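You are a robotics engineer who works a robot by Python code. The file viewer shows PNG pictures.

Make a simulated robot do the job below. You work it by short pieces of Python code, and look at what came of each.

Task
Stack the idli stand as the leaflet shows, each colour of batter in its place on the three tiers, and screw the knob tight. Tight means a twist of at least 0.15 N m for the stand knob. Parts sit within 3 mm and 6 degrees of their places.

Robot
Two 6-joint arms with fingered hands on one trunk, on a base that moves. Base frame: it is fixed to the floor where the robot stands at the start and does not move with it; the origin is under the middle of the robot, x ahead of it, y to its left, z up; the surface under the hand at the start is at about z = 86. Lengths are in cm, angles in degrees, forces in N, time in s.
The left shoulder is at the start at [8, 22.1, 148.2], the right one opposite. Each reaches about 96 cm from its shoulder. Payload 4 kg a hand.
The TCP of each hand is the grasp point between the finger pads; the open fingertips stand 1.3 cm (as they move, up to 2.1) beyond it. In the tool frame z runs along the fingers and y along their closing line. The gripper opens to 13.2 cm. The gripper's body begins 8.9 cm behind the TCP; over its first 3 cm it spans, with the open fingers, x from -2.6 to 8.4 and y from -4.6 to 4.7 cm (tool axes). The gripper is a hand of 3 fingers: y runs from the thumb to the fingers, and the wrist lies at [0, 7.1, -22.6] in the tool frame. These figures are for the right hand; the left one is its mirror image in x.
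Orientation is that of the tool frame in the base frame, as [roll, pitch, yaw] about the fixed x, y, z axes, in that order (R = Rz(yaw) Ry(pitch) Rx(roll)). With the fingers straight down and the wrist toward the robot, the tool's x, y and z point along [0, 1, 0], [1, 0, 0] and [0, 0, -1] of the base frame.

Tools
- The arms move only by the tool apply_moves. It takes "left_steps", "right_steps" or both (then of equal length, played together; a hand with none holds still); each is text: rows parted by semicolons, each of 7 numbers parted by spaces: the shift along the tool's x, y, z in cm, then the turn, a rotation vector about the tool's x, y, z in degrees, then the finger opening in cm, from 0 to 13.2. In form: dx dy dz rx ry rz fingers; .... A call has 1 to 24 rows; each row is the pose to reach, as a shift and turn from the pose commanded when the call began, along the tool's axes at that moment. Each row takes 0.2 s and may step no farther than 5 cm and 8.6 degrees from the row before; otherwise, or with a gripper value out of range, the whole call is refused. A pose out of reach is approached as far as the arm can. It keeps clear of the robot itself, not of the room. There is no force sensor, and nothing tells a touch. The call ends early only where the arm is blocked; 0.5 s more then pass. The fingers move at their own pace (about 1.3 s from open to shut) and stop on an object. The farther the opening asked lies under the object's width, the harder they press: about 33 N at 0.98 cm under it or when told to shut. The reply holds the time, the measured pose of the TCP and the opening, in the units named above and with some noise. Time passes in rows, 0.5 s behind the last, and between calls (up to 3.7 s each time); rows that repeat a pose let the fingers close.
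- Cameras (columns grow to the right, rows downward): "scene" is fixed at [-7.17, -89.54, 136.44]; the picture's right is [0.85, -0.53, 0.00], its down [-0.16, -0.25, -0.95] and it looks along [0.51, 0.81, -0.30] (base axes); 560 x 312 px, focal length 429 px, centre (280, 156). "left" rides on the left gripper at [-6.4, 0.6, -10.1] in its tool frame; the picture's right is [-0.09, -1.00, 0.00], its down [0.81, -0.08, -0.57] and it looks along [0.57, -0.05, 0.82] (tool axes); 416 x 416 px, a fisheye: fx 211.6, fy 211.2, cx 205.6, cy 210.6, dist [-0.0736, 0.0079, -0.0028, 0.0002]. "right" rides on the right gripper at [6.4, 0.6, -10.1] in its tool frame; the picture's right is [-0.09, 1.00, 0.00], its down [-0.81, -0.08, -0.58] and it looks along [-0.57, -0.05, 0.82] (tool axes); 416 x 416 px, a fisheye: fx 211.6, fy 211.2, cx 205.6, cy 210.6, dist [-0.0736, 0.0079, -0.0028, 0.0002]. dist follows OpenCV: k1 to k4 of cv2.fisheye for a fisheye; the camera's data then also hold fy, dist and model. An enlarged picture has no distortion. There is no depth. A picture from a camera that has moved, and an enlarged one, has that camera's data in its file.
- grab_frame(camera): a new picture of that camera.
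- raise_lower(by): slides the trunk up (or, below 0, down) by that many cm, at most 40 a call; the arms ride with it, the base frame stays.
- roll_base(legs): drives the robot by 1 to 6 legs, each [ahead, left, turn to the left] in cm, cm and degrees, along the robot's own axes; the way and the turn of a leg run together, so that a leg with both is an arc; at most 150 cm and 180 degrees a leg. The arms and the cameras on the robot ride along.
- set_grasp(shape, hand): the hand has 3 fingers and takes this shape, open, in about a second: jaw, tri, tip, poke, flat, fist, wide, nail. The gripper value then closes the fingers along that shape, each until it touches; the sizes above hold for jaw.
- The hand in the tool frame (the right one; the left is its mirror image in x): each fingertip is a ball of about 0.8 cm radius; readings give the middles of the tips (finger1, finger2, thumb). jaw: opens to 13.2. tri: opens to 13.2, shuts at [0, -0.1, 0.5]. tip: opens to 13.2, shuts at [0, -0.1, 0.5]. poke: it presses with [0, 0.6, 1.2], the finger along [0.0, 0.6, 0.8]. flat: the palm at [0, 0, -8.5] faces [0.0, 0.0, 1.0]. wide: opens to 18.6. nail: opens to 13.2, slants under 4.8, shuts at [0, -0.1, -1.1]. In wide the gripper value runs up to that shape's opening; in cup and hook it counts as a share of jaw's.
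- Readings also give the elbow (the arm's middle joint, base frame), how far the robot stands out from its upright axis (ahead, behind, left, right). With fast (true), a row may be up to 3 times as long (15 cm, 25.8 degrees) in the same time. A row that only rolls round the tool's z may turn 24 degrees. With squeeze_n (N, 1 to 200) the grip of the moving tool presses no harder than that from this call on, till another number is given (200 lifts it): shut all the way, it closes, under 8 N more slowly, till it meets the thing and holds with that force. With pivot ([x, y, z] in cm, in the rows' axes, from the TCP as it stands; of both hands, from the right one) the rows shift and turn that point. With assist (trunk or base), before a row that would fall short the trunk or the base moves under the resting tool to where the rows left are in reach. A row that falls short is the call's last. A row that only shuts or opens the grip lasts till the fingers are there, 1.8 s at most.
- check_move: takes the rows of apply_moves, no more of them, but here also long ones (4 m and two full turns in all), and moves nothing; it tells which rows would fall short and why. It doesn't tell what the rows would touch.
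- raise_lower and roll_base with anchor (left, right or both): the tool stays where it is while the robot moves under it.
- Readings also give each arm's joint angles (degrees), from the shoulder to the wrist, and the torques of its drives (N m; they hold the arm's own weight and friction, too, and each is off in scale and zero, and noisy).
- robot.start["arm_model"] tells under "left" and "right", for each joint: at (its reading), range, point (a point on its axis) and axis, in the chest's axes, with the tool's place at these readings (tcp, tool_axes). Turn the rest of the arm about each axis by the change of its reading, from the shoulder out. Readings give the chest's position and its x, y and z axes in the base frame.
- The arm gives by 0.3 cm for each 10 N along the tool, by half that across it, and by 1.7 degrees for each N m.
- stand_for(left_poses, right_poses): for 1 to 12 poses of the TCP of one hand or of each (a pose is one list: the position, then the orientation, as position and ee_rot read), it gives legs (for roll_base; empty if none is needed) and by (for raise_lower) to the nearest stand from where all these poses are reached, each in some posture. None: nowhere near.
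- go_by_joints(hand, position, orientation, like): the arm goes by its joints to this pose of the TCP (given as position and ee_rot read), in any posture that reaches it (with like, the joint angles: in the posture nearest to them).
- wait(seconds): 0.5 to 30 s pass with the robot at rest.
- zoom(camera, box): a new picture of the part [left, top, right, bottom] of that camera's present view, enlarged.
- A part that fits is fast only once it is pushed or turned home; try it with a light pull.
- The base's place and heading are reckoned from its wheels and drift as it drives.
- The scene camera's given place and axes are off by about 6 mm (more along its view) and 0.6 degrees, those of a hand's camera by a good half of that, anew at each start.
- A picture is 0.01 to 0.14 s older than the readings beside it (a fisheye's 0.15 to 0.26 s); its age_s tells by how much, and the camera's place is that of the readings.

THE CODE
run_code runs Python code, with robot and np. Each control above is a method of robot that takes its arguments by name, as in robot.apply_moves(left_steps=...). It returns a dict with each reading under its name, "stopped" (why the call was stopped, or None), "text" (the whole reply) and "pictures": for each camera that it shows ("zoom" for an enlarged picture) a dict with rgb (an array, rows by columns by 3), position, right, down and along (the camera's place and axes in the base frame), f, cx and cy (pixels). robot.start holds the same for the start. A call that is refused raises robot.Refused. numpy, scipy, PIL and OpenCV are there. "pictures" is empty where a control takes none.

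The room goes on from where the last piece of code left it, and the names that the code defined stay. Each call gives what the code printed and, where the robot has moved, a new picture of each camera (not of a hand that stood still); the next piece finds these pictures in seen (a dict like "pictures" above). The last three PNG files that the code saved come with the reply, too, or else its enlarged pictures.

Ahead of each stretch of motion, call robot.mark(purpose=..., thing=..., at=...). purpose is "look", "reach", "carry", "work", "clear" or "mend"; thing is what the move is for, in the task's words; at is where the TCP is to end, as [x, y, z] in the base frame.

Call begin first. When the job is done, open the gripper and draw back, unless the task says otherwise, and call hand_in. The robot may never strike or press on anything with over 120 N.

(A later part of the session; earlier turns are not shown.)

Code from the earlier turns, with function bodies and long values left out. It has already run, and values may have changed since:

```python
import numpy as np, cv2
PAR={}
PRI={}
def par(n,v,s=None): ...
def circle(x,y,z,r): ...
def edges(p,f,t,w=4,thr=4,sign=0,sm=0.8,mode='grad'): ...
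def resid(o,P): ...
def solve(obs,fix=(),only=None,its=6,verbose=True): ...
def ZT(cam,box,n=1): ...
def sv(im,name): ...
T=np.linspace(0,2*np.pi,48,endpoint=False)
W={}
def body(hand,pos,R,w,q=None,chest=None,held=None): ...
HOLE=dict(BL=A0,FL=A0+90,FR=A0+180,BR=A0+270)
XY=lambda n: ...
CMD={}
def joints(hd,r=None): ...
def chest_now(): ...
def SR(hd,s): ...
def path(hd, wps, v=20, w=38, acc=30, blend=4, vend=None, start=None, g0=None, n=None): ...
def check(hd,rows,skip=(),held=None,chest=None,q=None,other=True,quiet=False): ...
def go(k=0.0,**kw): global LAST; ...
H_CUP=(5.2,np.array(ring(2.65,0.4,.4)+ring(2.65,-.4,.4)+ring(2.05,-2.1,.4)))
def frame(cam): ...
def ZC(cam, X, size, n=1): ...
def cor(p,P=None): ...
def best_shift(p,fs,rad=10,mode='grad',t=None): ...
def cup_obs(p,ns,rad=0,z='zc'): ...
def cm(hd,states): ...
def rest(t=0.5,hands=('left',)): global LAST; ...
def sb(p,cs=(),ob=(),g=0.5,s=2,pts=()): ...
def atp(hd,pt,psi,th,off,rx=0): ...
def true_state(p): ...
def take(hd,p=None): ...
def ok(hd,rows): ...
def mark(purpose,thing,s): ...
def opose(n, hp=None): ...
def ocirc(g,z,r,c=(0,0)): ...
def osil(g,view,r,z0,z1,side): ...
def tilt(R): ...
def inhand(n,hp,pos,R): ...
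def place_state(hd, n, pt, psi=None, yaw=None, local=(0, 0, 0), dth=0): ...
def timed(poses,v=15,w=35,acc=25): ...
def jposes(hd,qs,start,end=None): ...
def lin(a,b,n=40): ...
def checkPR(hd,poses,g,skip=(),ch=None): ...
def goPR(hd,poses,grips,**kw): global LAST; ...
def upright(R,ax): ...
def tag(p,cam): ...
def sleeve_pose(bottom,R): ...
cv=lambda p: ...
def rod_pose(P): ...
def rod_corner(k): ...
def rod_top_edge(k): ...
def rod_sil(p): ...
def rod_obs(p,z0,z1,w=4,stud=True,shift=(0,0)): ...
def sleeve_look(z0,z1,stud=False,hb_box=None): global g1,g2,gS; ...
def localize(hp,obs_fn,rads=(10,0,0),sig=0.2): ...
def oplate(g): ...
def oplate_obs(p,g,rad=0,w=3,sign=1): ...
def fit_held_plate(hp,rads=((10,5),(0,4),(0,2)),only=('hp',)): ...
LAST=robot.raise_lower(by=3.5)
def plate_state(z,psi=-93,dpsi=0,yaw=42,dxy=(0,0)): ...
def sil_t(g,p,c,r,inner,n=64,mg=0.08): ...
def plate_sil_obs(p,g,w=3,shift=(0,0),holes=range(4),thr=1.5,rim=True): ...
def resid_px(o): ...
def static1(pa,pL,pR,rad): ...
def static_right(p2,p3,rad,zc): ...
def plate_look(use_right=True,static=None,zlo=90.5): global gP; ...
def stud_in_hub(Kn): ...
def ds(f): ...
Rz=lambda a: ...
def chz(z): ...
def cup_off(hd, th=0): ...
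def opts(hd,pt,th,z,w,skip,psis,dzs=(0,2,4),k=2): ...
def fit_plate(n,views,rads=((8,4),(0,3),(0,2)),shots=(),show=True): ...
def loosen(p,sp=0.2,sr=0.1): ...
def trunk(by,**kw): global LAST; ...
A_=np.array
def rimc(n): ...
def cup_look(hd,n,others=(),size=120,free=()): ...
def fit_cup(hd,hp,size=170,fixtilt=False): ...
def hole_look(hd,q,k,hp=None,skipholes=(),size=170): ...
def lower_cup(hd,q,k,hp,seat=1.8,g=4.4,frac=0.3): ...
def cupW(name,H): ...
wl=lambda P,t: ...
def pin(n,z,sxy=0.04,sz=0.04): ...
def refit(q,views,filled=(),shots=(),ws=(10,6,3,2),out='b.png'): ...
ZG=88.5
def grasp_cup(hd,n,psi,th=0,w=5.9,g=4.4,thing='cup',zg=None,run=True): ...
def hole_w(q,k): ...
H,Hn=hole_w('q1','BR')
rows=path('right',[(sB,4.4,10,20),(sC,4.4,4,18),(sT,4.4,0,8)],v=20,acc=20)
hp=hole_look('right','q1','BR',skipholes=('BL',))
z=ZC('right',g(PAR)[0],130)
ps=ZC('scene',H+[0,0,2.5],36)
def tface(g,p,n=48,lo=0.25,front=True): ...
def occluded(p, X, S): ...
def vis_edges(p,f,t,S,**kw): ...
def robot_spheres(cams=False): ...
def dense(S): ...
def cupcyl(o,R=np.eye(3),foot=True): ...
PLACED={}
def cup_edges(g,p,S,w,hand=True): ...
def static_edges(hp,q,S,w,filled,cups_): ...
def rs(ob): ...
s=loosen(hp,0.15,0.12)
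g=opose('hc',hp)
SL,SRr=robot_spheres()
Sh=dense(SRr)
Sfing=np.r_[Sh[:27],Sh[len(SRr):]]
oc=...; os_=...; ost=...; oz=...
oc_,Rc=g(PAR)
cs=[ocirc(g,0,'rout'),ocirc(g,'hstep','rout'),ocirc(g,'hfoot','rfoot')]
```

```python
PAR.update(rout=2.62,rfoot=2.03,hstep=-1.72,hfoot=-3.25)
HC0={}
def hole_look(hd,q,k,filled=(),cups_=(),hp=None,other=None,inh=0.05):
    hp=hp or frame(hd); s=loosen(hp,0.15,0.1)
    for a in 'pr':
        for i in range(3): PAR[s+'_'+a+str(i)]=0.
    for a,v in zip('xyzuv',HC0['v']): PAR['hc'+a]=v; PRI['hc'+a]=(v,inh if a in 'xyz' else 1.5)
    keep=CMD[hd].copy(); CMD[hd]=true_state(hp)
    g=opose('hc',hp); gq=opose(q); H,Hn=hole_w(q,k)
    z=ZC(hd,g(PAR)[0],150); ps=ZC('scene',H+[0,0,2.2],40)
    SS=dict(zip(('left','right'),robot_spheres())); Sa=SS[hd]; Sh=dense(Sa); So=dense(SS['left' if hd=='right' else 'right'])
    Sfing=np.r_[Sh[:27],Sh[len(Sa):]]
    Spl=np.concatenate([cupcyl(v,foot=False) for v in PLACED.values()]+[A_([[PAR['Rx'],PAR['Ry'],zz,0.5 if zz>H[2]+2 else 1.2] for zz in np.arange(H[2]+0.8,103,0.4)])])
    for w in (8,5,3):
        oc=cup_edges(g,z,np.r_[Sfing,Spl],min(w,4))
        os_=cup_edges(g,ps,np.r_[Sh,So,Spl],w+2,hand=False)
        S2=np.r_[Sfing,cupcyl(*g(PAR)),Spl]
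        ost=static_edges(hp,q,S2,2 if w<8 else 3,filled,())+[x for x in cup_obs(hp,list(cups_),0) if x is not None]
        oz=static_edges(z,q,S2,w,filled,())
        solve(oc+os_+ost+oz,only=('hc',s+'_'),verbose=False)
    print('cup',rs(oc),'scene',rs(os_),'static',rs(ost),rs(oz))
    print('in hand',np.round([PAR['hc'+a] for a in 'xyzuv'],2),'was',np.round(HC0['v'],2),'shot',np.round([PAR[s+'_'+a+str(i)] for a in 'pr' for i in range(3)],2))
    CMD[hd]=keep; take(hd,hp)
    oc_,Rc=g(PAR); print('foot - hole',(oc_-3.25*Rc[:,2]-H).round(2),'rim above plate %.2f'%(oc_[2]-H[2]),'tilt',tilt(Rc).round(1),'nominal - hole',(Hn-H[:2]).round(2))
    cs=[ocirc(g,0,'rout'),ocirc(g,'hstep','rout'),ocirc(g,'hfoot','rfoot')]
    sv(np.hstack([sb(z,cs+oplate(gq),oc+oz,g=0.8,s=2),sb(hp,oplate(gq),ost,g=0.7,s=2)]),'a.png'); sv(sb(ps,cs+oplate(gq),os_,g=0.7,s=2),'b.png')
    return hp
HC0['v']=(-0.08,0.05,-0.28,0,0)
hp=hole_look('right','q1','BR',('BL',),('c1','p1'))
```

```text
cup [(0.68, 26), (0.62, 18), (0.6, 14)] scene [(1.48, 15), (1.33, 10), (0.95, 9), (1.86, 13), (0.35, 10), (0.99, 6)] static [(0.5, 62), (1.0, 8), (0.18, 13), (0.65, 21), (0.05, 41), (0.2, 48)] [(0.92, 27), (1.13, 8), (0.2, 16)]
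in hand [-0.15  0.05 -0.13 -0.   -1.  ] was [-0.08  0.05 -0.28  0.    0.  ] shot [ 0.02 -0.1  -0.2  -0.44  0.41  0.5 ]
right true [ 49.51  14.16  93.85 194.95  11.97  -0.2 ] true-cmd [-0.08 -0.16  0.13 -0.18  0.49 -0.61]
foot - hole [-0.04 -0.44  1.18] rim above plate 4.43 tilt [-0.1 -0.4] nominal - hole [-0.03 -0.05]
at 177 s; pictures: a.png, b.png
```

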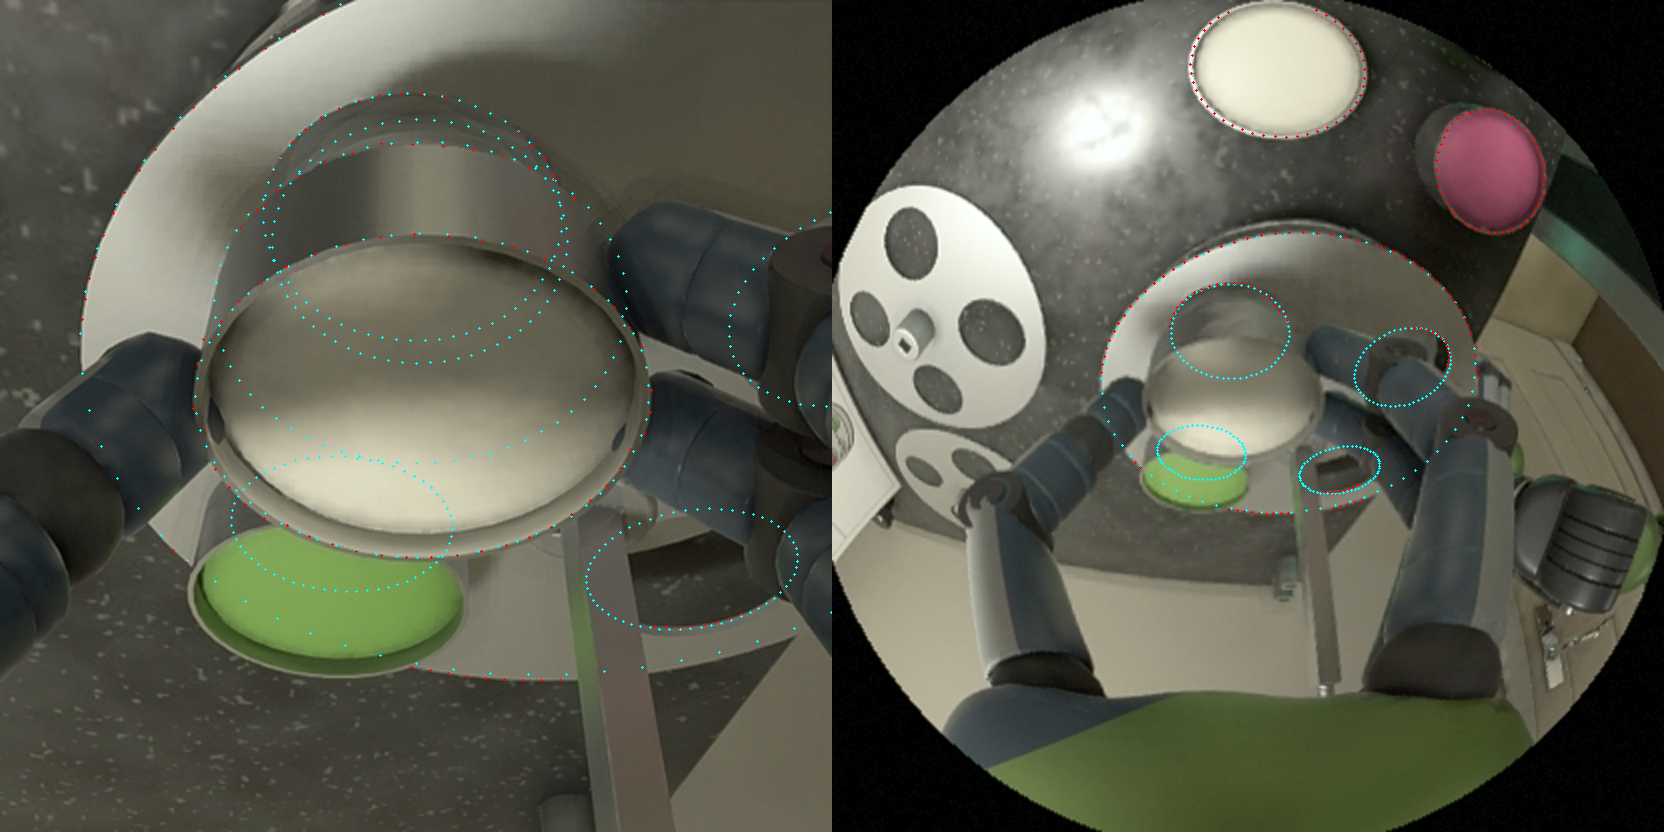

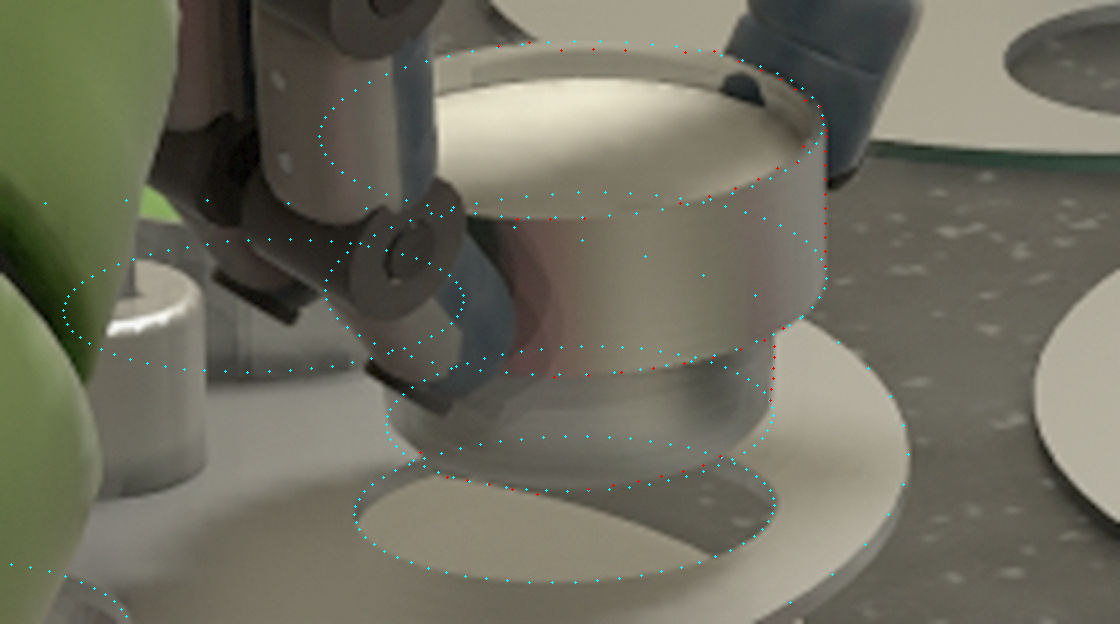

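```python
s1=CMD['right'].copy(); s1[:3]+=[0.04,0.35,-0.8]
r=go(right=path('right',[(s1,4.4)],v=3,acc=8)); rest(hands=('right',))
hp=hole_look('right','q1','BR',('BL',),('c1','p1'))
```

```text
t 178.0 right at [ 49.87  14.14  93.04 194.9   11.6    0.3 ] off [ 0.32 -0.37 -0.01 -0.05 -0.37  0.5 ] grip 4.69 tips [[1.25, 3.09, 0.47], [-1.26, 3.13, 0.59], [0.04, -3.2, 0.32]] q [-43.8, 15.7, 0.0, 108.8, -10.1, -83.9, -150.0] tq [0.65, 17.1, 0.2, 8.94, -0.04, 0.59, 0.11] chest [4.18, -0.05, 133.84] stopped None
t 178.5 right at [ 49.86  14.14  93.03 194.9   11.6    0.3 ] off [ 0.31 -0.37 -0.02 -0.05 -0.37  0.5 ] grip 4.69 tips [[1.25, 3.09, 0.47], [-1.26, 3.13, 0.59], [0.04, -3.2, 0.32]] q [-43.8, 15.7, 0.0, 108.8, -10.1, -83.9, -150.0] tq [0.57, 17.34, 0.13, 9.64, -0.06, 0.43, -0.04] chest [4.18, -0.05, 133.84] stopped None
cup [(0.33, 25), (0.59, 14), (0.89, 12)] scene [(1.35, 17), (1.44, 11), (1.14, 8), (1.12, 14), (0.5, 10), (0.5, 6)] static [(0.5, 65), (1.12, 7), (0.2, 13), (0.63, 18), (0.1, 37), (0.27, 48)] [(1.07, 29), (1.16, 7), (0.4, 20)]
in hand [-0.12  0.07 -0.16  0.62 -1.45] was [-0.08  0.05 -0.28  0.    0.  ] shot [-0.01 -0.11 -0.18 -0.46  0.38  0.45]
right true [ 49.65  14.48  93.1  194.98  11.94  -0.19] true-cmd [ 0.1  -0.03  0.05  0.03 -0.03  0.02]
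foot - hole [ 0.1  -0.12  0.45] rim above plate 3.70 tilt [-0.1 -1.2] nominal - hole [-0.03 -0.05]
at 178 s; pictures: scene, right, a.png, b.png
```

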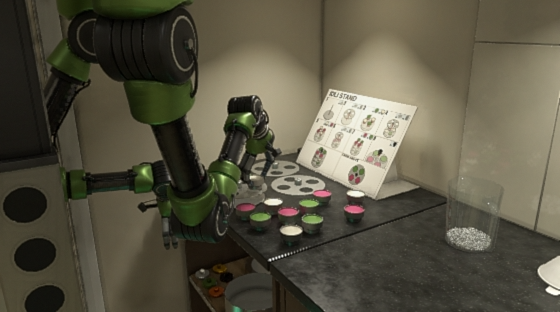

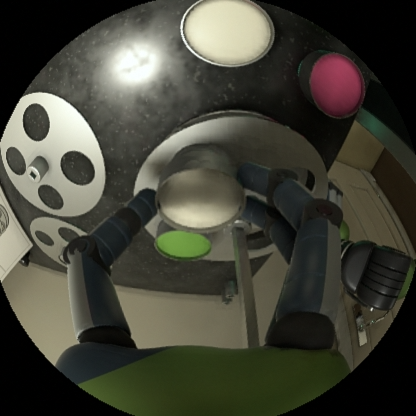

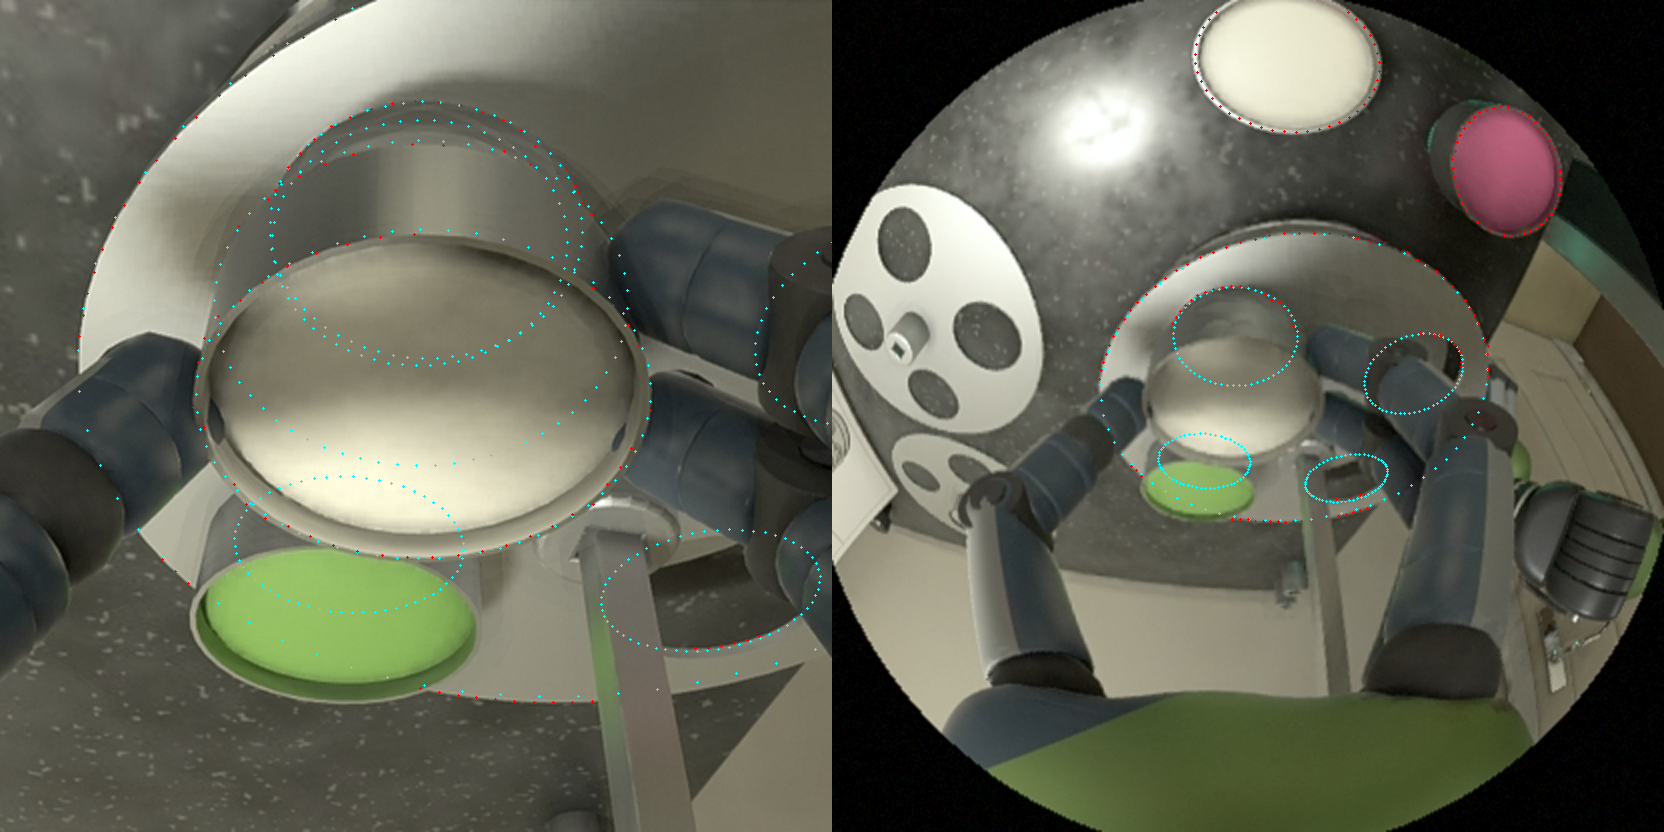

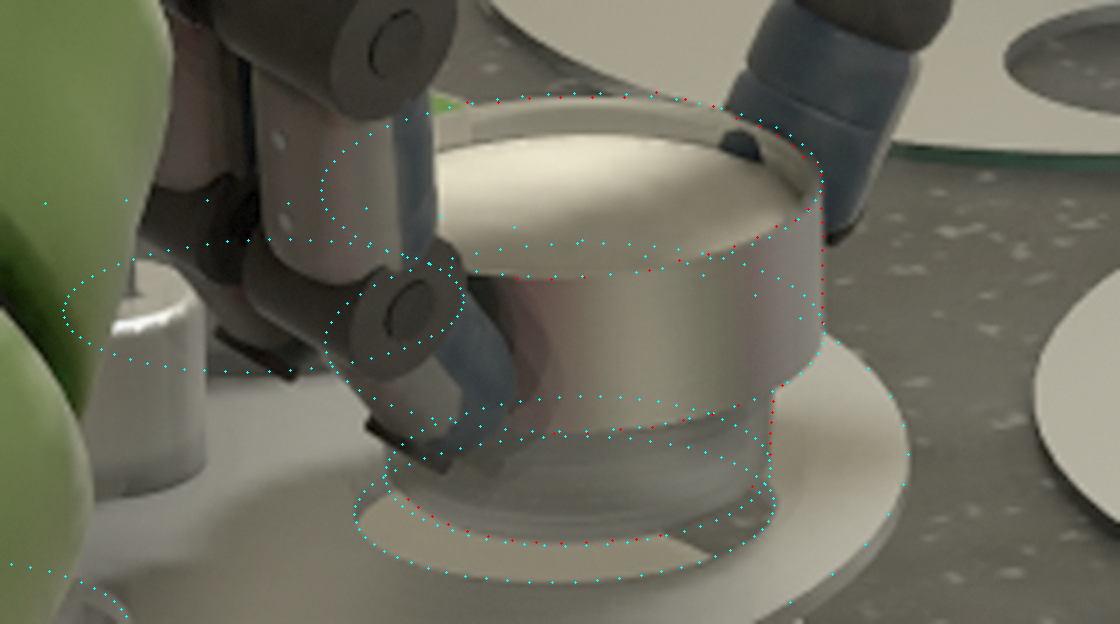

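```python
s0=CMD['right'].copy(); d=A_([-0.15,0.08,0])
sA=s0.copy(); sA[:3]+=d+[0,0,-0.25]
sB=s0.copy(); sB[:3]+=d+[0,0,-1.65]
mark('carry','cream cup',sB)
r=go(right=path('right',[(sA,4.4,0.1),(sB,4.4)],v=3,acc=8)); rest(hands=('right',))
hp=frame('right'); ps=ZC('scene',H+[0,0,2.2],40); z=ZC('right',H+[0,0,2],150)
sv(np.hstack([sb(z,g=0.8,s=1)[50:362],sb(ps,oplate(opose('q1')),g=0.7,s=1)]),'a.png')
```

```text
t 179.8 right at [ 49.86  14.26  91.3  194.9   11.6    0.3 ] off [ 0.36 -0.3  -0.15 -0.08 -0.34  0.49] grip 4.69 tips [[1.25, 3.09, 0.47], [-1.26, 3.13, 0.59], [0.04, -3.2, 0.32]] q [-44.0, 14.6, 0.0, 107.4, -10.3, -81.4, -149.4] tq [0.46, 17.29, -0.83, 9.33, 0.0, 0.61, 0.02] chest [4.17, -0.06, 133.84] stopped None
t 180.3 right at [ 49.86  14.26  91.27 194.9   11.6    0.3 ] off [ 0.36 -0.3  -0.18 -0.08 -0.34  0.49] grip 4.69 tips [[1.25, 3.09, 0.47], [-1.26, 3.13, 0.59], [0.04, -3.2, 0.32]] q [-44.0, 14.6, 0.0, 107.3, -10.3, -81.4, -149.4] tq [0.73, 17.03, -0.86, 9.3, -0.17, 0.5, -0.12] chest [4.17, -0.05, 133.84] stopped None
at 180 s; pictures: scene, right, a.png
```

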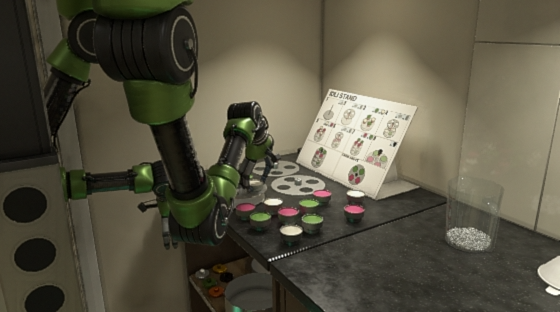

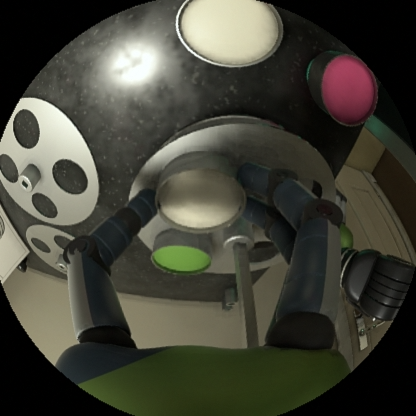

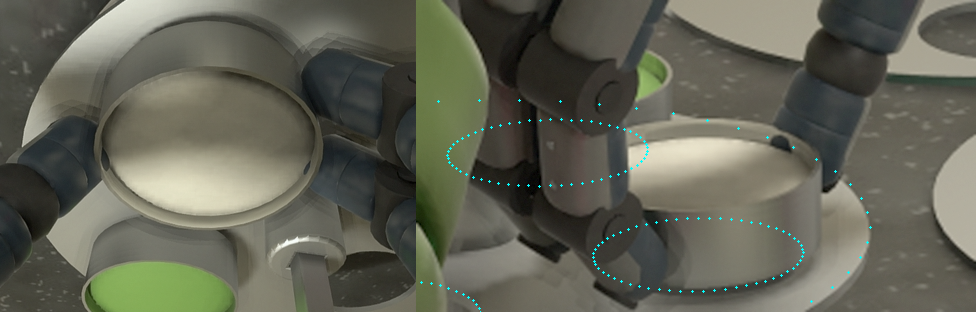

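```python
cupW('1BR',H); PLACED['1BR']=H+[0,0,1.75]
print('g1');opts('right',np.r_[XY('g1'),88.5],0,158.4,5.9,('g1','table'),range(130,161,5),k=2)
H2,_=hole_w('q1','FR')
print('FR');opts('right',H2+[0,0,1.0],0,158.4,5.9,('table',),range(120,161,10),k=3,dzs=(0.3,2,4))
s0=CMD['right'].copy()
sA=s0.copy(); sA[:3]+=[0.1,-0.5,3.6]
sG=atp('right',np.r_[XY('g1'),88.5+6],150,0,cup_off('right'))
sB=(sA+sG)/2; sB[2]=96.5; sB[0]+=1
rows=np.r_[[np.r_[s0,5.9]],path('right',[(sA,5.9,1.5,10),(sB,5.9,6,18),(sG,5.9)],v=20,g0=5.9)]
check('right',rows,skip=('table',)); print(cm('right',rows[1:,:6]))
```

```text
g1
   130 (np.float64(23.1), [-45.0, -2.0, 90.0, -40.0, -92.0, -85.0], [('p1', 0.07), ('p2', 1.63)])
   135 (np.float64(26.2), [-45.0, -3.0, 91.0, -40.0, -89.0, -88.0], [('p1', 0.38), ('p2', 1.29)])
   140 (np.float64(29.4), [-45.0, -4.0, 92.0, -40.0, -86.0, -92.0], [('p1', 0.74), ('p2', 0.98)])
   145 (np.float64(32.7), [-45.0, -5.0, 93.0, -40.0, -82.0, -96.0], [('p2', 0.69), ('p1', 1.11)])
   150 (np.float64(36.0), [-45.0, -6.0, 94.0, -39.0, -79.0, -100.0], [('p2', 0.44), ('p1', 1.46)])
   155 (np.float64(39.4), [-45.0, -7.0, 95.0, -38.0, -76.0, -105.0], [('p2', 0.23), ('p1', 1.79)])
   160 (np.float64(42.7), [-44.0, -8.0, 96.0, -37.0, -72.0, -109.0], [('p2', 0.08), ('p1', 2.12)])
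FR
   120 (np.float64(11.3), [-58.0, 21.0, 63.0, -35.0, -104.0, -64.0], [('P1', 0.58), ('rod', 1.17), ('1BR', 2.71)])
   130 (np.float64(16.1), [-59.0, 19.0, 67.0, -38.0, -99.0, -73.0], [('P1', 0.58), ('rod', 1.7), ('1BR', 2.01)])
   140 (np.float64(21.4), [-59.0, 17.0, 70.0, -39.0, -94.0, -81.0], [('P1', 0.58), ('1BR', 1.33), ('rod', 2.08)])
   150 (np.float64(27.1), [-59.0, 15.0, 73.0, -40.0, -88.0, -89.0], [('P1', 0.58), ('1BR', 0.7), ('rod', 1.85)])
   160 (np.float64(33.0), [-59.0, 13.0, 75.0, -39.0, -82.0, -97.0], [('1BR', 0.21), ('P1', 0.58), ('rod', 1.57)])
right 12 rows; ik err 0.01; joint margin 0.6 (11.0, 'j6') dq/row 5 q [ -45.    4.  130.  -43. -114. -130.] [('P1', (0.3, 0.0)), ('1BR', (0.32, 0.5)), ('rod', (2.51, 0.0)), ('sl', (2.61, 0.0)), ('base', (3.44, 0.0))]
every row is in reach
at 180 s; pictures: scene
```

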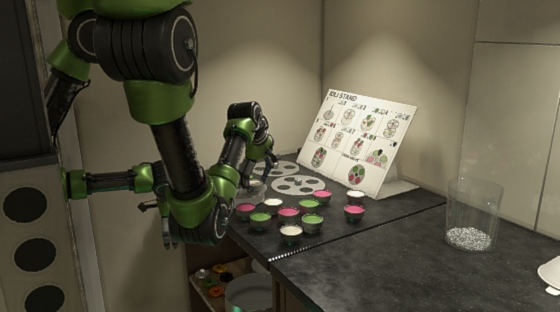

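```python
sG=atp('right',np.r_[XY('g1'),88.5+7],162,0,cup_off('right'))
sB=(sA+sG)/2; sB[2]=96.5; sB[0]+=1
rows=path('right',[(sA,5.9,1.5,10),(sB,6.2,6,18),(sG,6.2)],v=20,g0=5.9)
check('right',rows,skip=('table',)); ok('right',rows)
mark('clear','cream cup',sA)
r=go(right=A_([np.r_[s0,5.9]]))
mark('reach','green cup',sG)
r=go(right=rows)
r=trunk(24.5,anchor='right')
print(r['text'][-900:])
rest(hands=('right',))
hp=cup_look('right','g1',('p1','p2','c2','c1'))
ps=ZC('scene',np.r_[XY('R'),90],60); sv(sb(ps,oplate(opose('q1')),g=0.7,s=2),'b.png')
```

```text
right 9 rows; ik err 0.01; joint margin 4.7 (8.0, 'j6') dq/row 6 q [ -44.    4.  133.  -37. -110. -140.] [('1BR', (0.35, 0.0)), ('P1', (0.98, 0.0)), ('rod', (2.6, 0.0)), ('sl', (3.1, 0.0)), ('1BL', (3.9, 0.0))]
t 181.3 right at [ 49.68  14.31  91.33 194.9   11.6    0.3 ] off [ 0.18 -0.25 -0.12 -0.08 -0.34  0.49] grip 5.69 tips [[1.17, 3.79, 0.5], [-1.2, 3.68, 0.47], [-0.04, -3.72, 0.41]] q [-44.1, 14.5, 0.0, 107.3, -10.4, -81.3, -149.3] tq [1.49, 16.66, 0.7, 9.43, 0.05, 0.49, 0.19] chest [4.17, -0.06, 133.84] stopped None
t 183.9 right at [ 42.24  -2.07  95.74 161.5   -0.     0.6 ] off [ 0.24 -0.24 -0.25 -0.5  -0.    0.6 ] grip 6.02 tips [[1.23, 3.79, 0.51], [-1.22, 3.82, 0.52], [0.01, -3.93, 0.44]] q [-44.6, 2.7, 0.0, 132.4, -37.6, -109.0, -138.5] tq [0.83, 10.85, -0.45, 7.18, -0.46, 0.38, -0.07] chest [4.13, -0.1, 133.84] stopped None
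t 188.0 left at [  27.32   26.87   98.59 -110.      0.3     0.3 ] off [ 0.32 -0.13 -0.34  0.    0.3   0.3 ] grip 5.81 tips [[-1.22, 3.78, 0.51], [1.15, 3.53, 0.5], [0.1, -3.83, 0.37]] q [-7.5, -40.3, 0.0, 126.4, -40.1, -79.1, -96.5] tq [0.19, -2.96, 0.52, 7.79, -0.39, 0.12, 0.05] chest [4.17, -0.07, 158.3] stopped None
t 188.0 right at [ 42.09  -2.07  95.53 161.5   -0.     0.6 ] off [ 0.09 -0.24 -0.46 -0.5  -0.    0.6 ] grip 6.02 tips [[1.23, 3.79, 0.51], [-1.22, 3.82, 0.52], [0.01, -3.93, 0.44]] q [-44.5, -8.6, 0.0, 100.6, -36.8, -74.0, -112.9] tq [0.78, 7.95, -0.21, 9.86, -0.68, 0.28, -0.01] chest [4.17, -0.07, 158.3] stopped None
, -20.0]
left_grip_width: 5.81
left_shape: jaw
left_fingertips: [[-1.22, 3.78, 0.51], [1.15, 3.53, 0.5], [0.1, -3.83, 0.37]]
left_joint angles: [-7.5, -40.3, 0.0, 126.4, -40.1, -79.1, -96.5]
left_joint torques: [0.19, -2.96, 0.52, 7.79, -0.39, 0.12, 0.05]
left_elbow: [-8.52, 24.81, 127.29]
right_position: [42.09, -2.07, 95.53]
right_ee_rot: [-179.4, 0.0, -108.5]
right_grip_width: 6.02
right_shape: jaw
right_fingertips: [[1.23, 3.79, 0.51], [-1.22, 3.82, 0.52], [0.01, -3.93, 0.44]]
right_joint angles: [-44.5, -8.6, 0.0, 100.6, -36.8, -74.0, -112.9]
right_joint torques: [0.78, 7.95, -0.21, 9.86, -0.68, 0.28, -0.01]
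right_elbow: [10.53, -23.58, 120.75]
trunk travel left (down, up): [-83.7, 0.3]
robot x, y, heading: [4.12, -0.04, -0.4]
stands out: [45.4, 29.0, 34.5, 32.1]
chest position: [4.17, -0.07, 158.3]
chest axes: [[1.0, -0.0087, -0.0004], [0.0087, 1.0, -0.0004], [0.0004, 0.0004, 1.0]]
t 188.5 right at [ 42.07  -2.06  95.57 161.5   -0.     0.6 ] off [ 0.07 -0.23 -0.42 -0.5  -0.    0.6 ] grip 6.02 tips [[1.23, 3.79, 0.51], [-1.22, 3.82, 0.52], [0.01, -3.93, 0.44]] q [-44.6, -8.7, 0.0, 100.7, -36.9, -74.1, -112.9] tq [1.19, 6.59, 0.2, 10.6, -0.71, 0.13, -0.01] chest [4.18, -0.07, 158.3] stopped None
g1 px 0.46 n 47 others [(0.5, 43), (0.25, 40), (0.46, 48), (0.42, 48)] shot [-0.12  0.08  0.05 -0.25  0.1   0.04]
right true [ 42.02  -1.67  95.65 161.99   0.28   0.42] true-cmd [ 0.02  0.16 -0.34 -0.01  0.28  0.42]
at 189 s; pictures: scene, right, left, a.png, b.png
```

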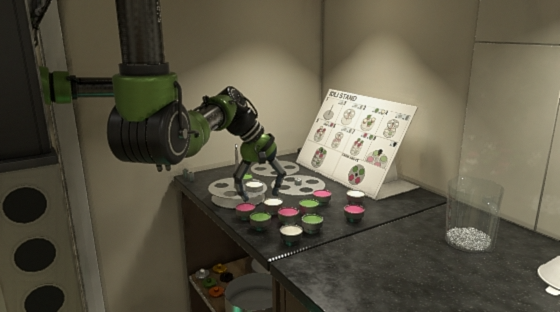

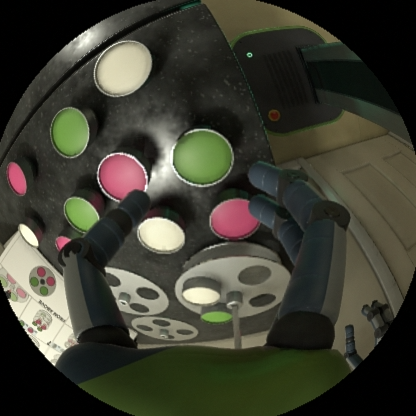

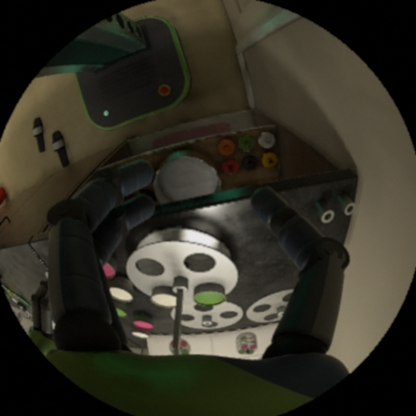

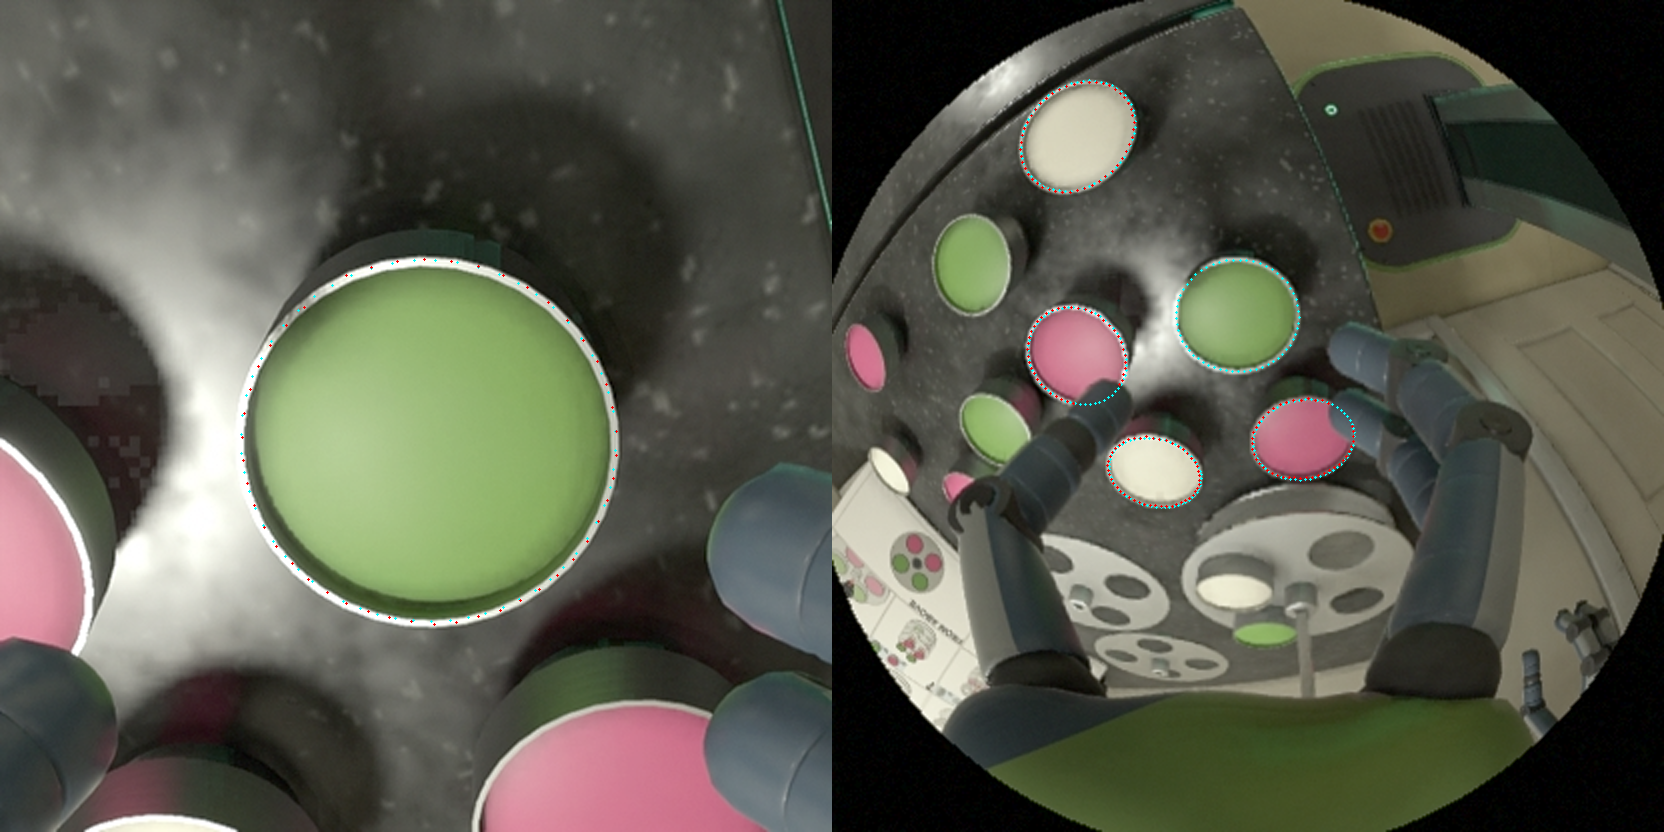

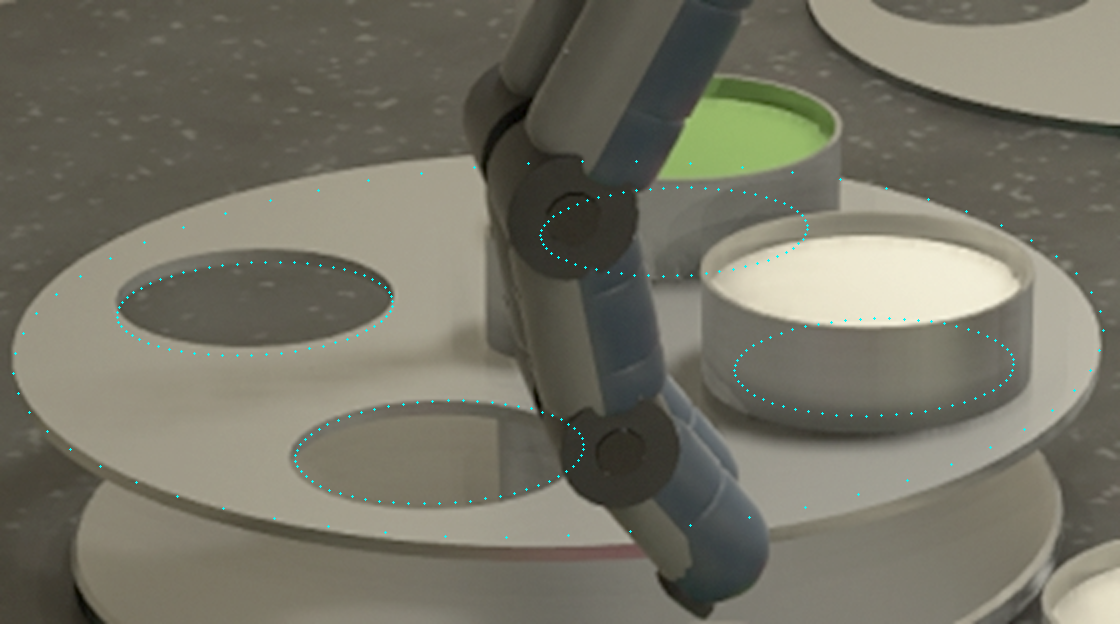

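```python
def refit(q,views,filled=(),ws=(12,7,4,2),out='b.png',z=None):
    g=opose(q); shots=[loosen(p,0.2,0.15) for p in views if p.get('shot')]
    SS=dict(zip(('left','right'),robot_spheres()))
    zq=g(PAR)[0][2]
    Spl=np.concatenate([cupcyl(v,foot=False) for v in PLACED.values()]+[A_([[PAR['Rx'],PAR['Ry'],zz,0.5 if zz>zq+2 else 1.2] for zz in np.arange(zq+0.8,103,0.4)])])
    for w in ws:
        obs=[]
        for p in views:
            S=[Spl]
            for hd in SS:
                Sa=SS[hd]; Sh=dense(Sa)
                S.append(np.r_[Sh[:27],Sh[len(Sa):]] if p['cam']==hd else Sh)
            obs+=static_edges_sil(p,q,np.concatenate(S),w,filled)
        solve(obs,only=(q,)+tuple(s+'_' for s in shots),verbose=False)
    o,R=g(PAR)
    print(q,rs(obs),'pos',o.round(2),'tilt',tilt(R).round(2),'yaw %.2f'%(np.degrees(np.arctan2(R[1,0],R[0,0]))))
    ims=[sb(p,oplate(g),obs,g=0.7,s=1) for p in views]; hh=min(i.shape[0] for i in ims)
    sv(np.hstack([i[(i.shape[0]-hh)//2:][:hh] for i in ims]),out)
def static_edges_sil(p,q,S,w,filled):
    g=opose(q); o,R=g(PAR); yaw=np.degrees(np.arctan2(R[1,0],R[0,0])); cs=oplate(g)
    ob=[vis_edges(p,cs[0],sil_t(g,p,(0,0),8.7,False,96),S,w=w,thr=2)]
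    for i in range(4):
        if i in [int(round((HOLE[kk]-yaw)/90))%4 for kk in filled]: continue
        ob.append(vis_edges(p,cs[1+i],sil_t(g,p,(5.3*np.cos(i*np.pi/2),5.3*np.sin(i*np.pi/2)),2.2,True),S,w=w,thr=2))
    return [x for x in ob if x is not None]
pLz=ZC('left',np.r_[XY('R'),89.5],125); pRz=ZC('right',np.r_[XY('R'),89.5],125)
refit('q1',[ps,pLz,pRz],('BL','BR'))
def grasp_cup(hd,n,psi,th=0,w=6.2,g=4.4,thing='cup',zg=None,run=True):
    sG=atp(hd,np.r_[XY(n),zg or ZG],psi,th,cup_off(hd,th))
    sH=sG.copy(); sH[2]+=2.8
    rows=path(hd,[(sH,w,1.0),(sG,w,0,6)],v=10,acc=20,w=38)
    q_,we,wm,wc=check(hd,rows,skip=('table',)); ok(hd,rows)
    if not run: return rows
    assert min(v[0] for v in wc.values())>0.3
    mark('reach',thing,sG)
    go(**{hd:np.r_[rows,[np.r_[sG,g]]]},squeeze_n=8)
    rest(hands=(hd,))
    hp=frame(hd); s=loosen(hp,0.25,0.1)
    z=ZC(hd,np.r_[XY(n),89.3],150)
    for rad in (14,0,0):
        o=cup_obs(z,[n],rad); solve(o,only=(s+'_p',),verbose=False)
    take(hd,hp)
    inhand('hc',hp,np.r_[XY(n),PAR['zc']],np.eye(3))
    v0=[PAR['hc'+a] for a in 'xyz']
    for a in 'uv': PRI['hc'+a]=(0,0.7)
    g_=opose('hc',hp); SS=dict(zip(('left','right'),robot_spheres())); Sa=SS[hd]; Sh=dense(Sa); Sfing=np.r_[Sh[:27],Sh[len(Sa):]]
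    for w_ in (5,3):
        oc=cup_edges(g_,z,Sfing,w_); solve(oc,only=('hcx','hcy','hcz','hcu','hcv'),verbose=False)
    HC0['v']=tuple(PAR['hc'+a] for a in 'xyzuv')
    print('in hand: ridge',np.round(v0,2),'edges',np.round(HC0['v'],2),rs(oc))
    ps=ZC('scene',np.r_[XY(n),89],45)
    cs=[ocirc(g_,0,'rout'),ocirc(g_,'hstep','rout')]
    sv(np.hstack([sb(z,cs,oc,g=0.6,s=1)[40:352],sb(ps,g=0.7,s=1)]),'a.png')
    return hp
hp=grasp_cup('right','g1',142,thing='green cup')
```

```text
q1 [(0.19, 38), (0.1, 33), (0.1, 25), (0.08, 35), (0.06, 32), (0.07, 32), (0.05, 31), (0.13, 32), (0.09, 32)] pos [45.88 18.64 89.58] tilt [ 1.89 -0.62] yaw 41.70
right 7 rows; ik err 0.01; joint margin 32.9 (3.0, 'j6') dq/row 7 q [-45.  -3.  85. -40. -79. -90.] [('g1', (0.51, 4.5)), ('p2', (0.77, 6.0)), ('p1', (0.87, 6.0)), ('c2', (4.35, 6.0)), ('g3', (5.15, 6.0))]
t 191.8 right at [ 42.29  -2.24  89.   141.9    0.1    0.5 ] off [ 0.31 -0.38  0.01 -0.1   0.1   0.5 ] grip 4.67 tips [[1.21, 3.25, 0.58], [-1.19, 3.04, 0.5], [0.05, -3.14, 0.43]] q [-45.5, -3.6, 0.0, 84.5, -41.1, -78.5, -89.3] tq [0.44, 10.21, -0.4, 9.84, -0.74, -0.12, -0.09] chest [4.19, -0.06, 158.3] stopped None
t 192.3 right at [ 42.3   -2.24  89.01 141.9    0.1    0.5 ] off [ 0.32 -0.38  0.02 -0.1   0.1   0.5 ] grip 4.67 tips [[1.21, 3.25, 0.58], [-1.19, 3.04, 0.5], [0.05, -3.14, 0.43]] q [-45.5, -3.6, 0.0, 84.5, -41.1, -78.5, -89.3] tq [0.63, 9.58, -0.23, 8.99, -0.64, -0.02, -0.08] chest [4.19, -0.06, 158.3] stopped None
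right true [ 41.92  -1.92  89.09 142.09   0.06   0.51] true-cmd [-0.07 -0.06  0.1   0.09  0.06  0.51]
in hand: ridge [-0.07  0.09 -0.25] edges [-0.06  0.07 -0.18  0.93  0.  ] [(1.21, 24), (0.37, 17), (0.63, 12)]
at 192 s; pictures: scene, right, b.png, a.png
```

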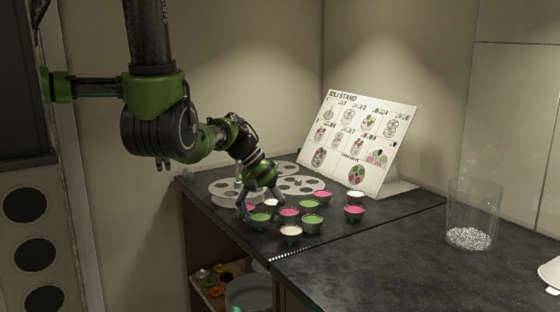

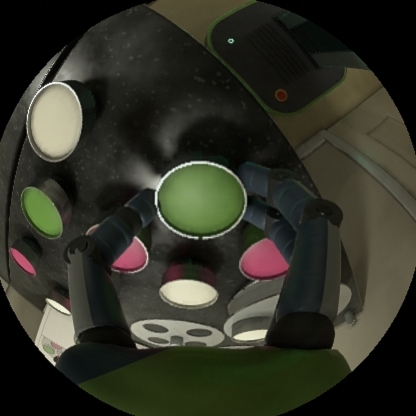

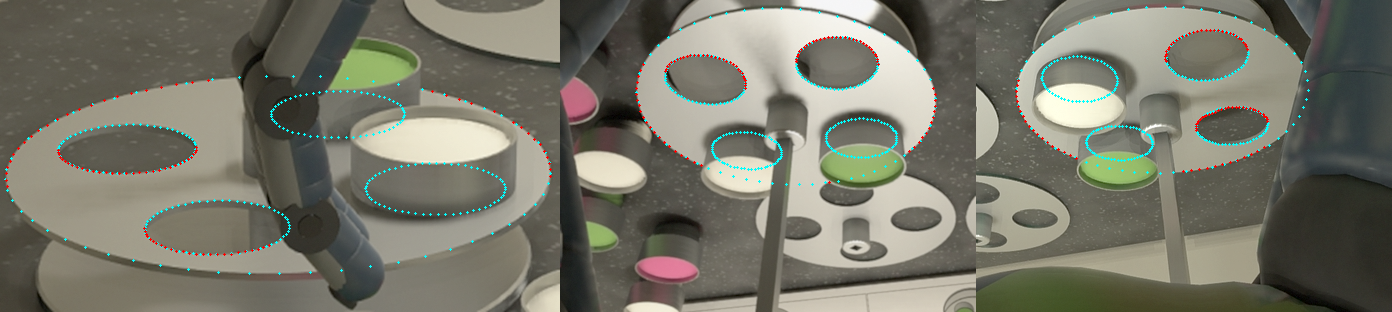

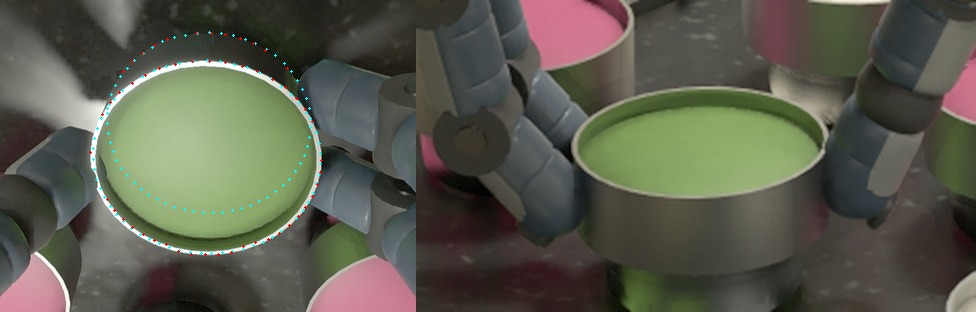

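```python
HC0['v']=(-0.07,0.08,-0.23,0,0)
for a,v in zip('xyzuv',HC0['v']): PAR['hc'+a]=v
def hole_look(hd,q,k,filled=(),cups_=(),hp=None,other=True,inh=0.05):
    od='left' if hd=='right' else 'right'
    hp=hp or frame(hd); s=loosen(hp,0.15,0.12)
    for a in 'pr':
        for i in range(3): PAR[s+'_'+a+str(i)]=0.
    for a,v in zip('xyzuv',HC0['v']): PAR['hc'+a]=v; PRI['hc'+a]=(v,inh if a in 'xyz' else 1.5)
    keep=CMD[hd].copy(); CMD[hd]=true_state(hp)
    g=opose('hc',hp); gq=opose(q); H,Hn=hole_w(q,k)
    z=ZC(hd,g(PAR)[0],150); ps=ZC('scene',H+[0,0,2.2],40)
    SS=dict(zip(('left','right'),robot_spheres())); Sa=SS[hd]; Sh=dense(Sa); So=dense(SS[od])
    Sfing=np.r_[Sh[:27],Sh[len(Sa):]]; Sofing=np.r_[So[:27],So[len(SS[od]):]]
    Spl=np.concatenate([cupcyl(v,foot=False) for v in PLACED.values()]+[A_([[PAR['Rx'],PAR['Ry'],zz,0.5 if zz>H[2]+2 else 1.2] for zz in np.arange(H[2]+0.8,103,0.4)])])
    only=('hc',s+'_'); oo=[]; op=[]
    if other:
        dist=np.linalg.norm(cor(frame(od))['position']-H)
        po=ZC(od,(H*2+gq(PAR)[0])/3+[0,0,1.5],min(200,211*15/dist)); so=loosen(po,0.2,0.15); only+=(so+'_',)
        for w in (12,6,3):
            op=static_edges_sil(po,q,np.r_[Sofing,Sh,Spl,cupcyl(*g(PAR))],w,filled); solve(op,only=(so+'_',),verbose=False)
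    for w in (8,5,3):
        oc=cup_edges(g,z,np.r_[Sfing,Spl],min(w,3))
        os_=cup_edges(g,ps,np.r_[Sh,So,Spl],w+2,hand=False)
        S2=np.r_[Sfing,cupcyl(*g(PAR)),Spl]
        ost=static_edges(hp,q,S2,2 if w<8 else 3,filled,())+[x for x in cup_obs(hp,list(cups_),0) if x is not None]
        oz=static_edges(z,q,S2,w,filled,())
        if other: oo=cup_edges(g,po,np.r_[Sh,Sofing,Spl],w,hand=False)
        solve(oc+os_+ost+oz+oo+op,only=only,verbose=False)
    print('cup',rs(oc),'scene',rs(os_),'static',rs(ost),rs(oz),'other',rs(oo),rs(op))
    print('in hand',np.round([PAR['hc'+a] for a in 'xyzuv'],2),'was',np.round(HC0['v'],2),'shot',np.round([PAR[s+'_'+a+str(i)] for a in 'pr' for i in range(3)],2))
    CMD[hd]=keep; take(hd,hp)
    oc_,Rc=g(PAR); print('foot - hole',(oc_-3.25*Rc[:,2]-H).round(2),'rim above plate %.2f'%(oc_[2]-H[2]),'tilt',tilt(Rc).round(1),'nominal - hole',(Hn-H[:2]).round(2))
    cs=[ocirc(g,0,'rout'),ocirc(g,'hstep','rout'),ocirc(g,'hfoot','rfoot')]
    sv(np.hstack([sb(z,cs+oplate(gq),oc+oz,g=0.8,s=2),sb(po,cs+oplate(gq),oo+op,g=0.7,s=2) if other else sb(hp,oplate(gq),ost,g=0.7,s=2)]),'a.png'); sv(sb(ps,cs+oplate(gq),os_,g=0.7,s=2),'b.png')
    return hp
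def carry_cup(hd,n,q,k,psi,via=(),thing='cup',gap=0.8,run=True,lift=6.0,app=(0,0)):
    H,Hn=hole_w(q,k); s0=CMD[hd].copy()
    sT=place_state(hd,'hc',H+[0,0,3.25+gap],psi=psi)
    sA=s0.copy(); sA[2]+=lift
    sC=sT+np.r_[app,2.2,0,0,0]
    wps=[(sA,4.4,2.0,9)]
    for f,p in via: wps.append((np.r_[p,s0[3:]+(sT[3:]-s0[3:])*f],4.4,8,18))
    wps+=[(sC,4.4,3,18),(sT,4.4,0,8)]
    rows=path(hd,wps,v=20,acc=20)
    q_,we,wm,wc=check(hd,rows,skip=(n,'table'),held=H_CUP); ok(hd,rows)
    if not run: return rows
    assert min(v[0] for v in wc.values())>0.3 and wm>2
    mark('carry',thing,sT+np.r_[0,0,-2.3,0,0,0])
    go(**{hd:rows}); rest(hands=(hd,)); del W[n]
carry_cup('right','g1','q1','FR',135,thing='green cup',app=(-0.5,-3))
hp=hole_look('right','q1','FR',('BL','BR'),('p1','c1'))
```

```text
right 12 rows; ik err 0.01; joint margin 18.1 (8.0, 'j6') dq/row 6 q [-60.  19.  65. -39. -94. -75.] [('held-P1', (0.72, 11.0)), ('p1', (1.07, 0.0)), ('p2', (1.2, 0.0)), ('arm', (2.0, 11.0)), ('held-p1', (2.21, 1.0))]
t 195.3 right at [ 42.29  14.59  93.29 134.9   -0.5    0.5 ] off [ 0.36 -0.42 -0.2  -0.1  -0.56 -0.01] grip 4.67 tips [[1.21, 3.25, 0.58], [-1.19, 3.04, 0.5], [0.05, -3.14, 0.43]] q [-59.6, 18.8, 0.0, 63.9, -39.1, -93.7, -74.7] tq [1.12, 18.79, -0.05, 9.63, -0.7, -0.07, -0.1] chest [4.21, -0.1, 158.22] stopped None
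t 195.8 right at [ 42.31  14.61  93.25 134.9   -0.5    0.5 ] off [ 0.38 -0.4  -0.24 -0.1  -0.56 -0.01] grip 4.67 tips [[1.21, 3.25, 0.58], [-1.19, 3.04, 0.5], [0.05, -3.14, 0.43]] q [-59.6, 18.8, 0.0, 63.8, -39.1, -93.6, -74.6] tq [0.87, 18.02, 0.58, 9.68, -0.67, -0.14, -0.12] chest [4.21, -0.09, 158.22] stopped None
cup [(0.53, 23), (0.82, 5), (1.09, 7)] scene [(2.22, 19), (0.41, 18), (1.16, 13), (2.17, 14), (1.29, 6), (0.53, 6)] static [(0.33, 65), (0.38, 17), (0.66, 11), (0.26, 48), (0.44, 48)] [(0.49, 50), (0.51, 17), (0.52, 15)] other [(1.75, 4), (0.22, 4), (0.5, 3), (0.83, 12), (0.95, 8), (0.57, 3)] [(0.76, 10), (0.37, 23), (0.19, 28)]
in hand [ 0.08  0.05 -0.29  0.42 -1.18] was [-0.07  0.08 -0.23  0.    0.  ] shot [-0.    0.09 -0.05  0.26  0.24  0.05]
right true [ 41.98  15.08  93.39 135.27  -0.51   0.38] true-cmd [ 0.04  0.07 -0.1   0.27 -0.58 -0.13]
foot - hole [ 0.   -0.06  0.76] rim above plate 4.01 tilt [-0.7  0. ] nominal - hole [ 0.05 -0.05]
at 196 s; pictures: scene, right, a.png, b.png
```

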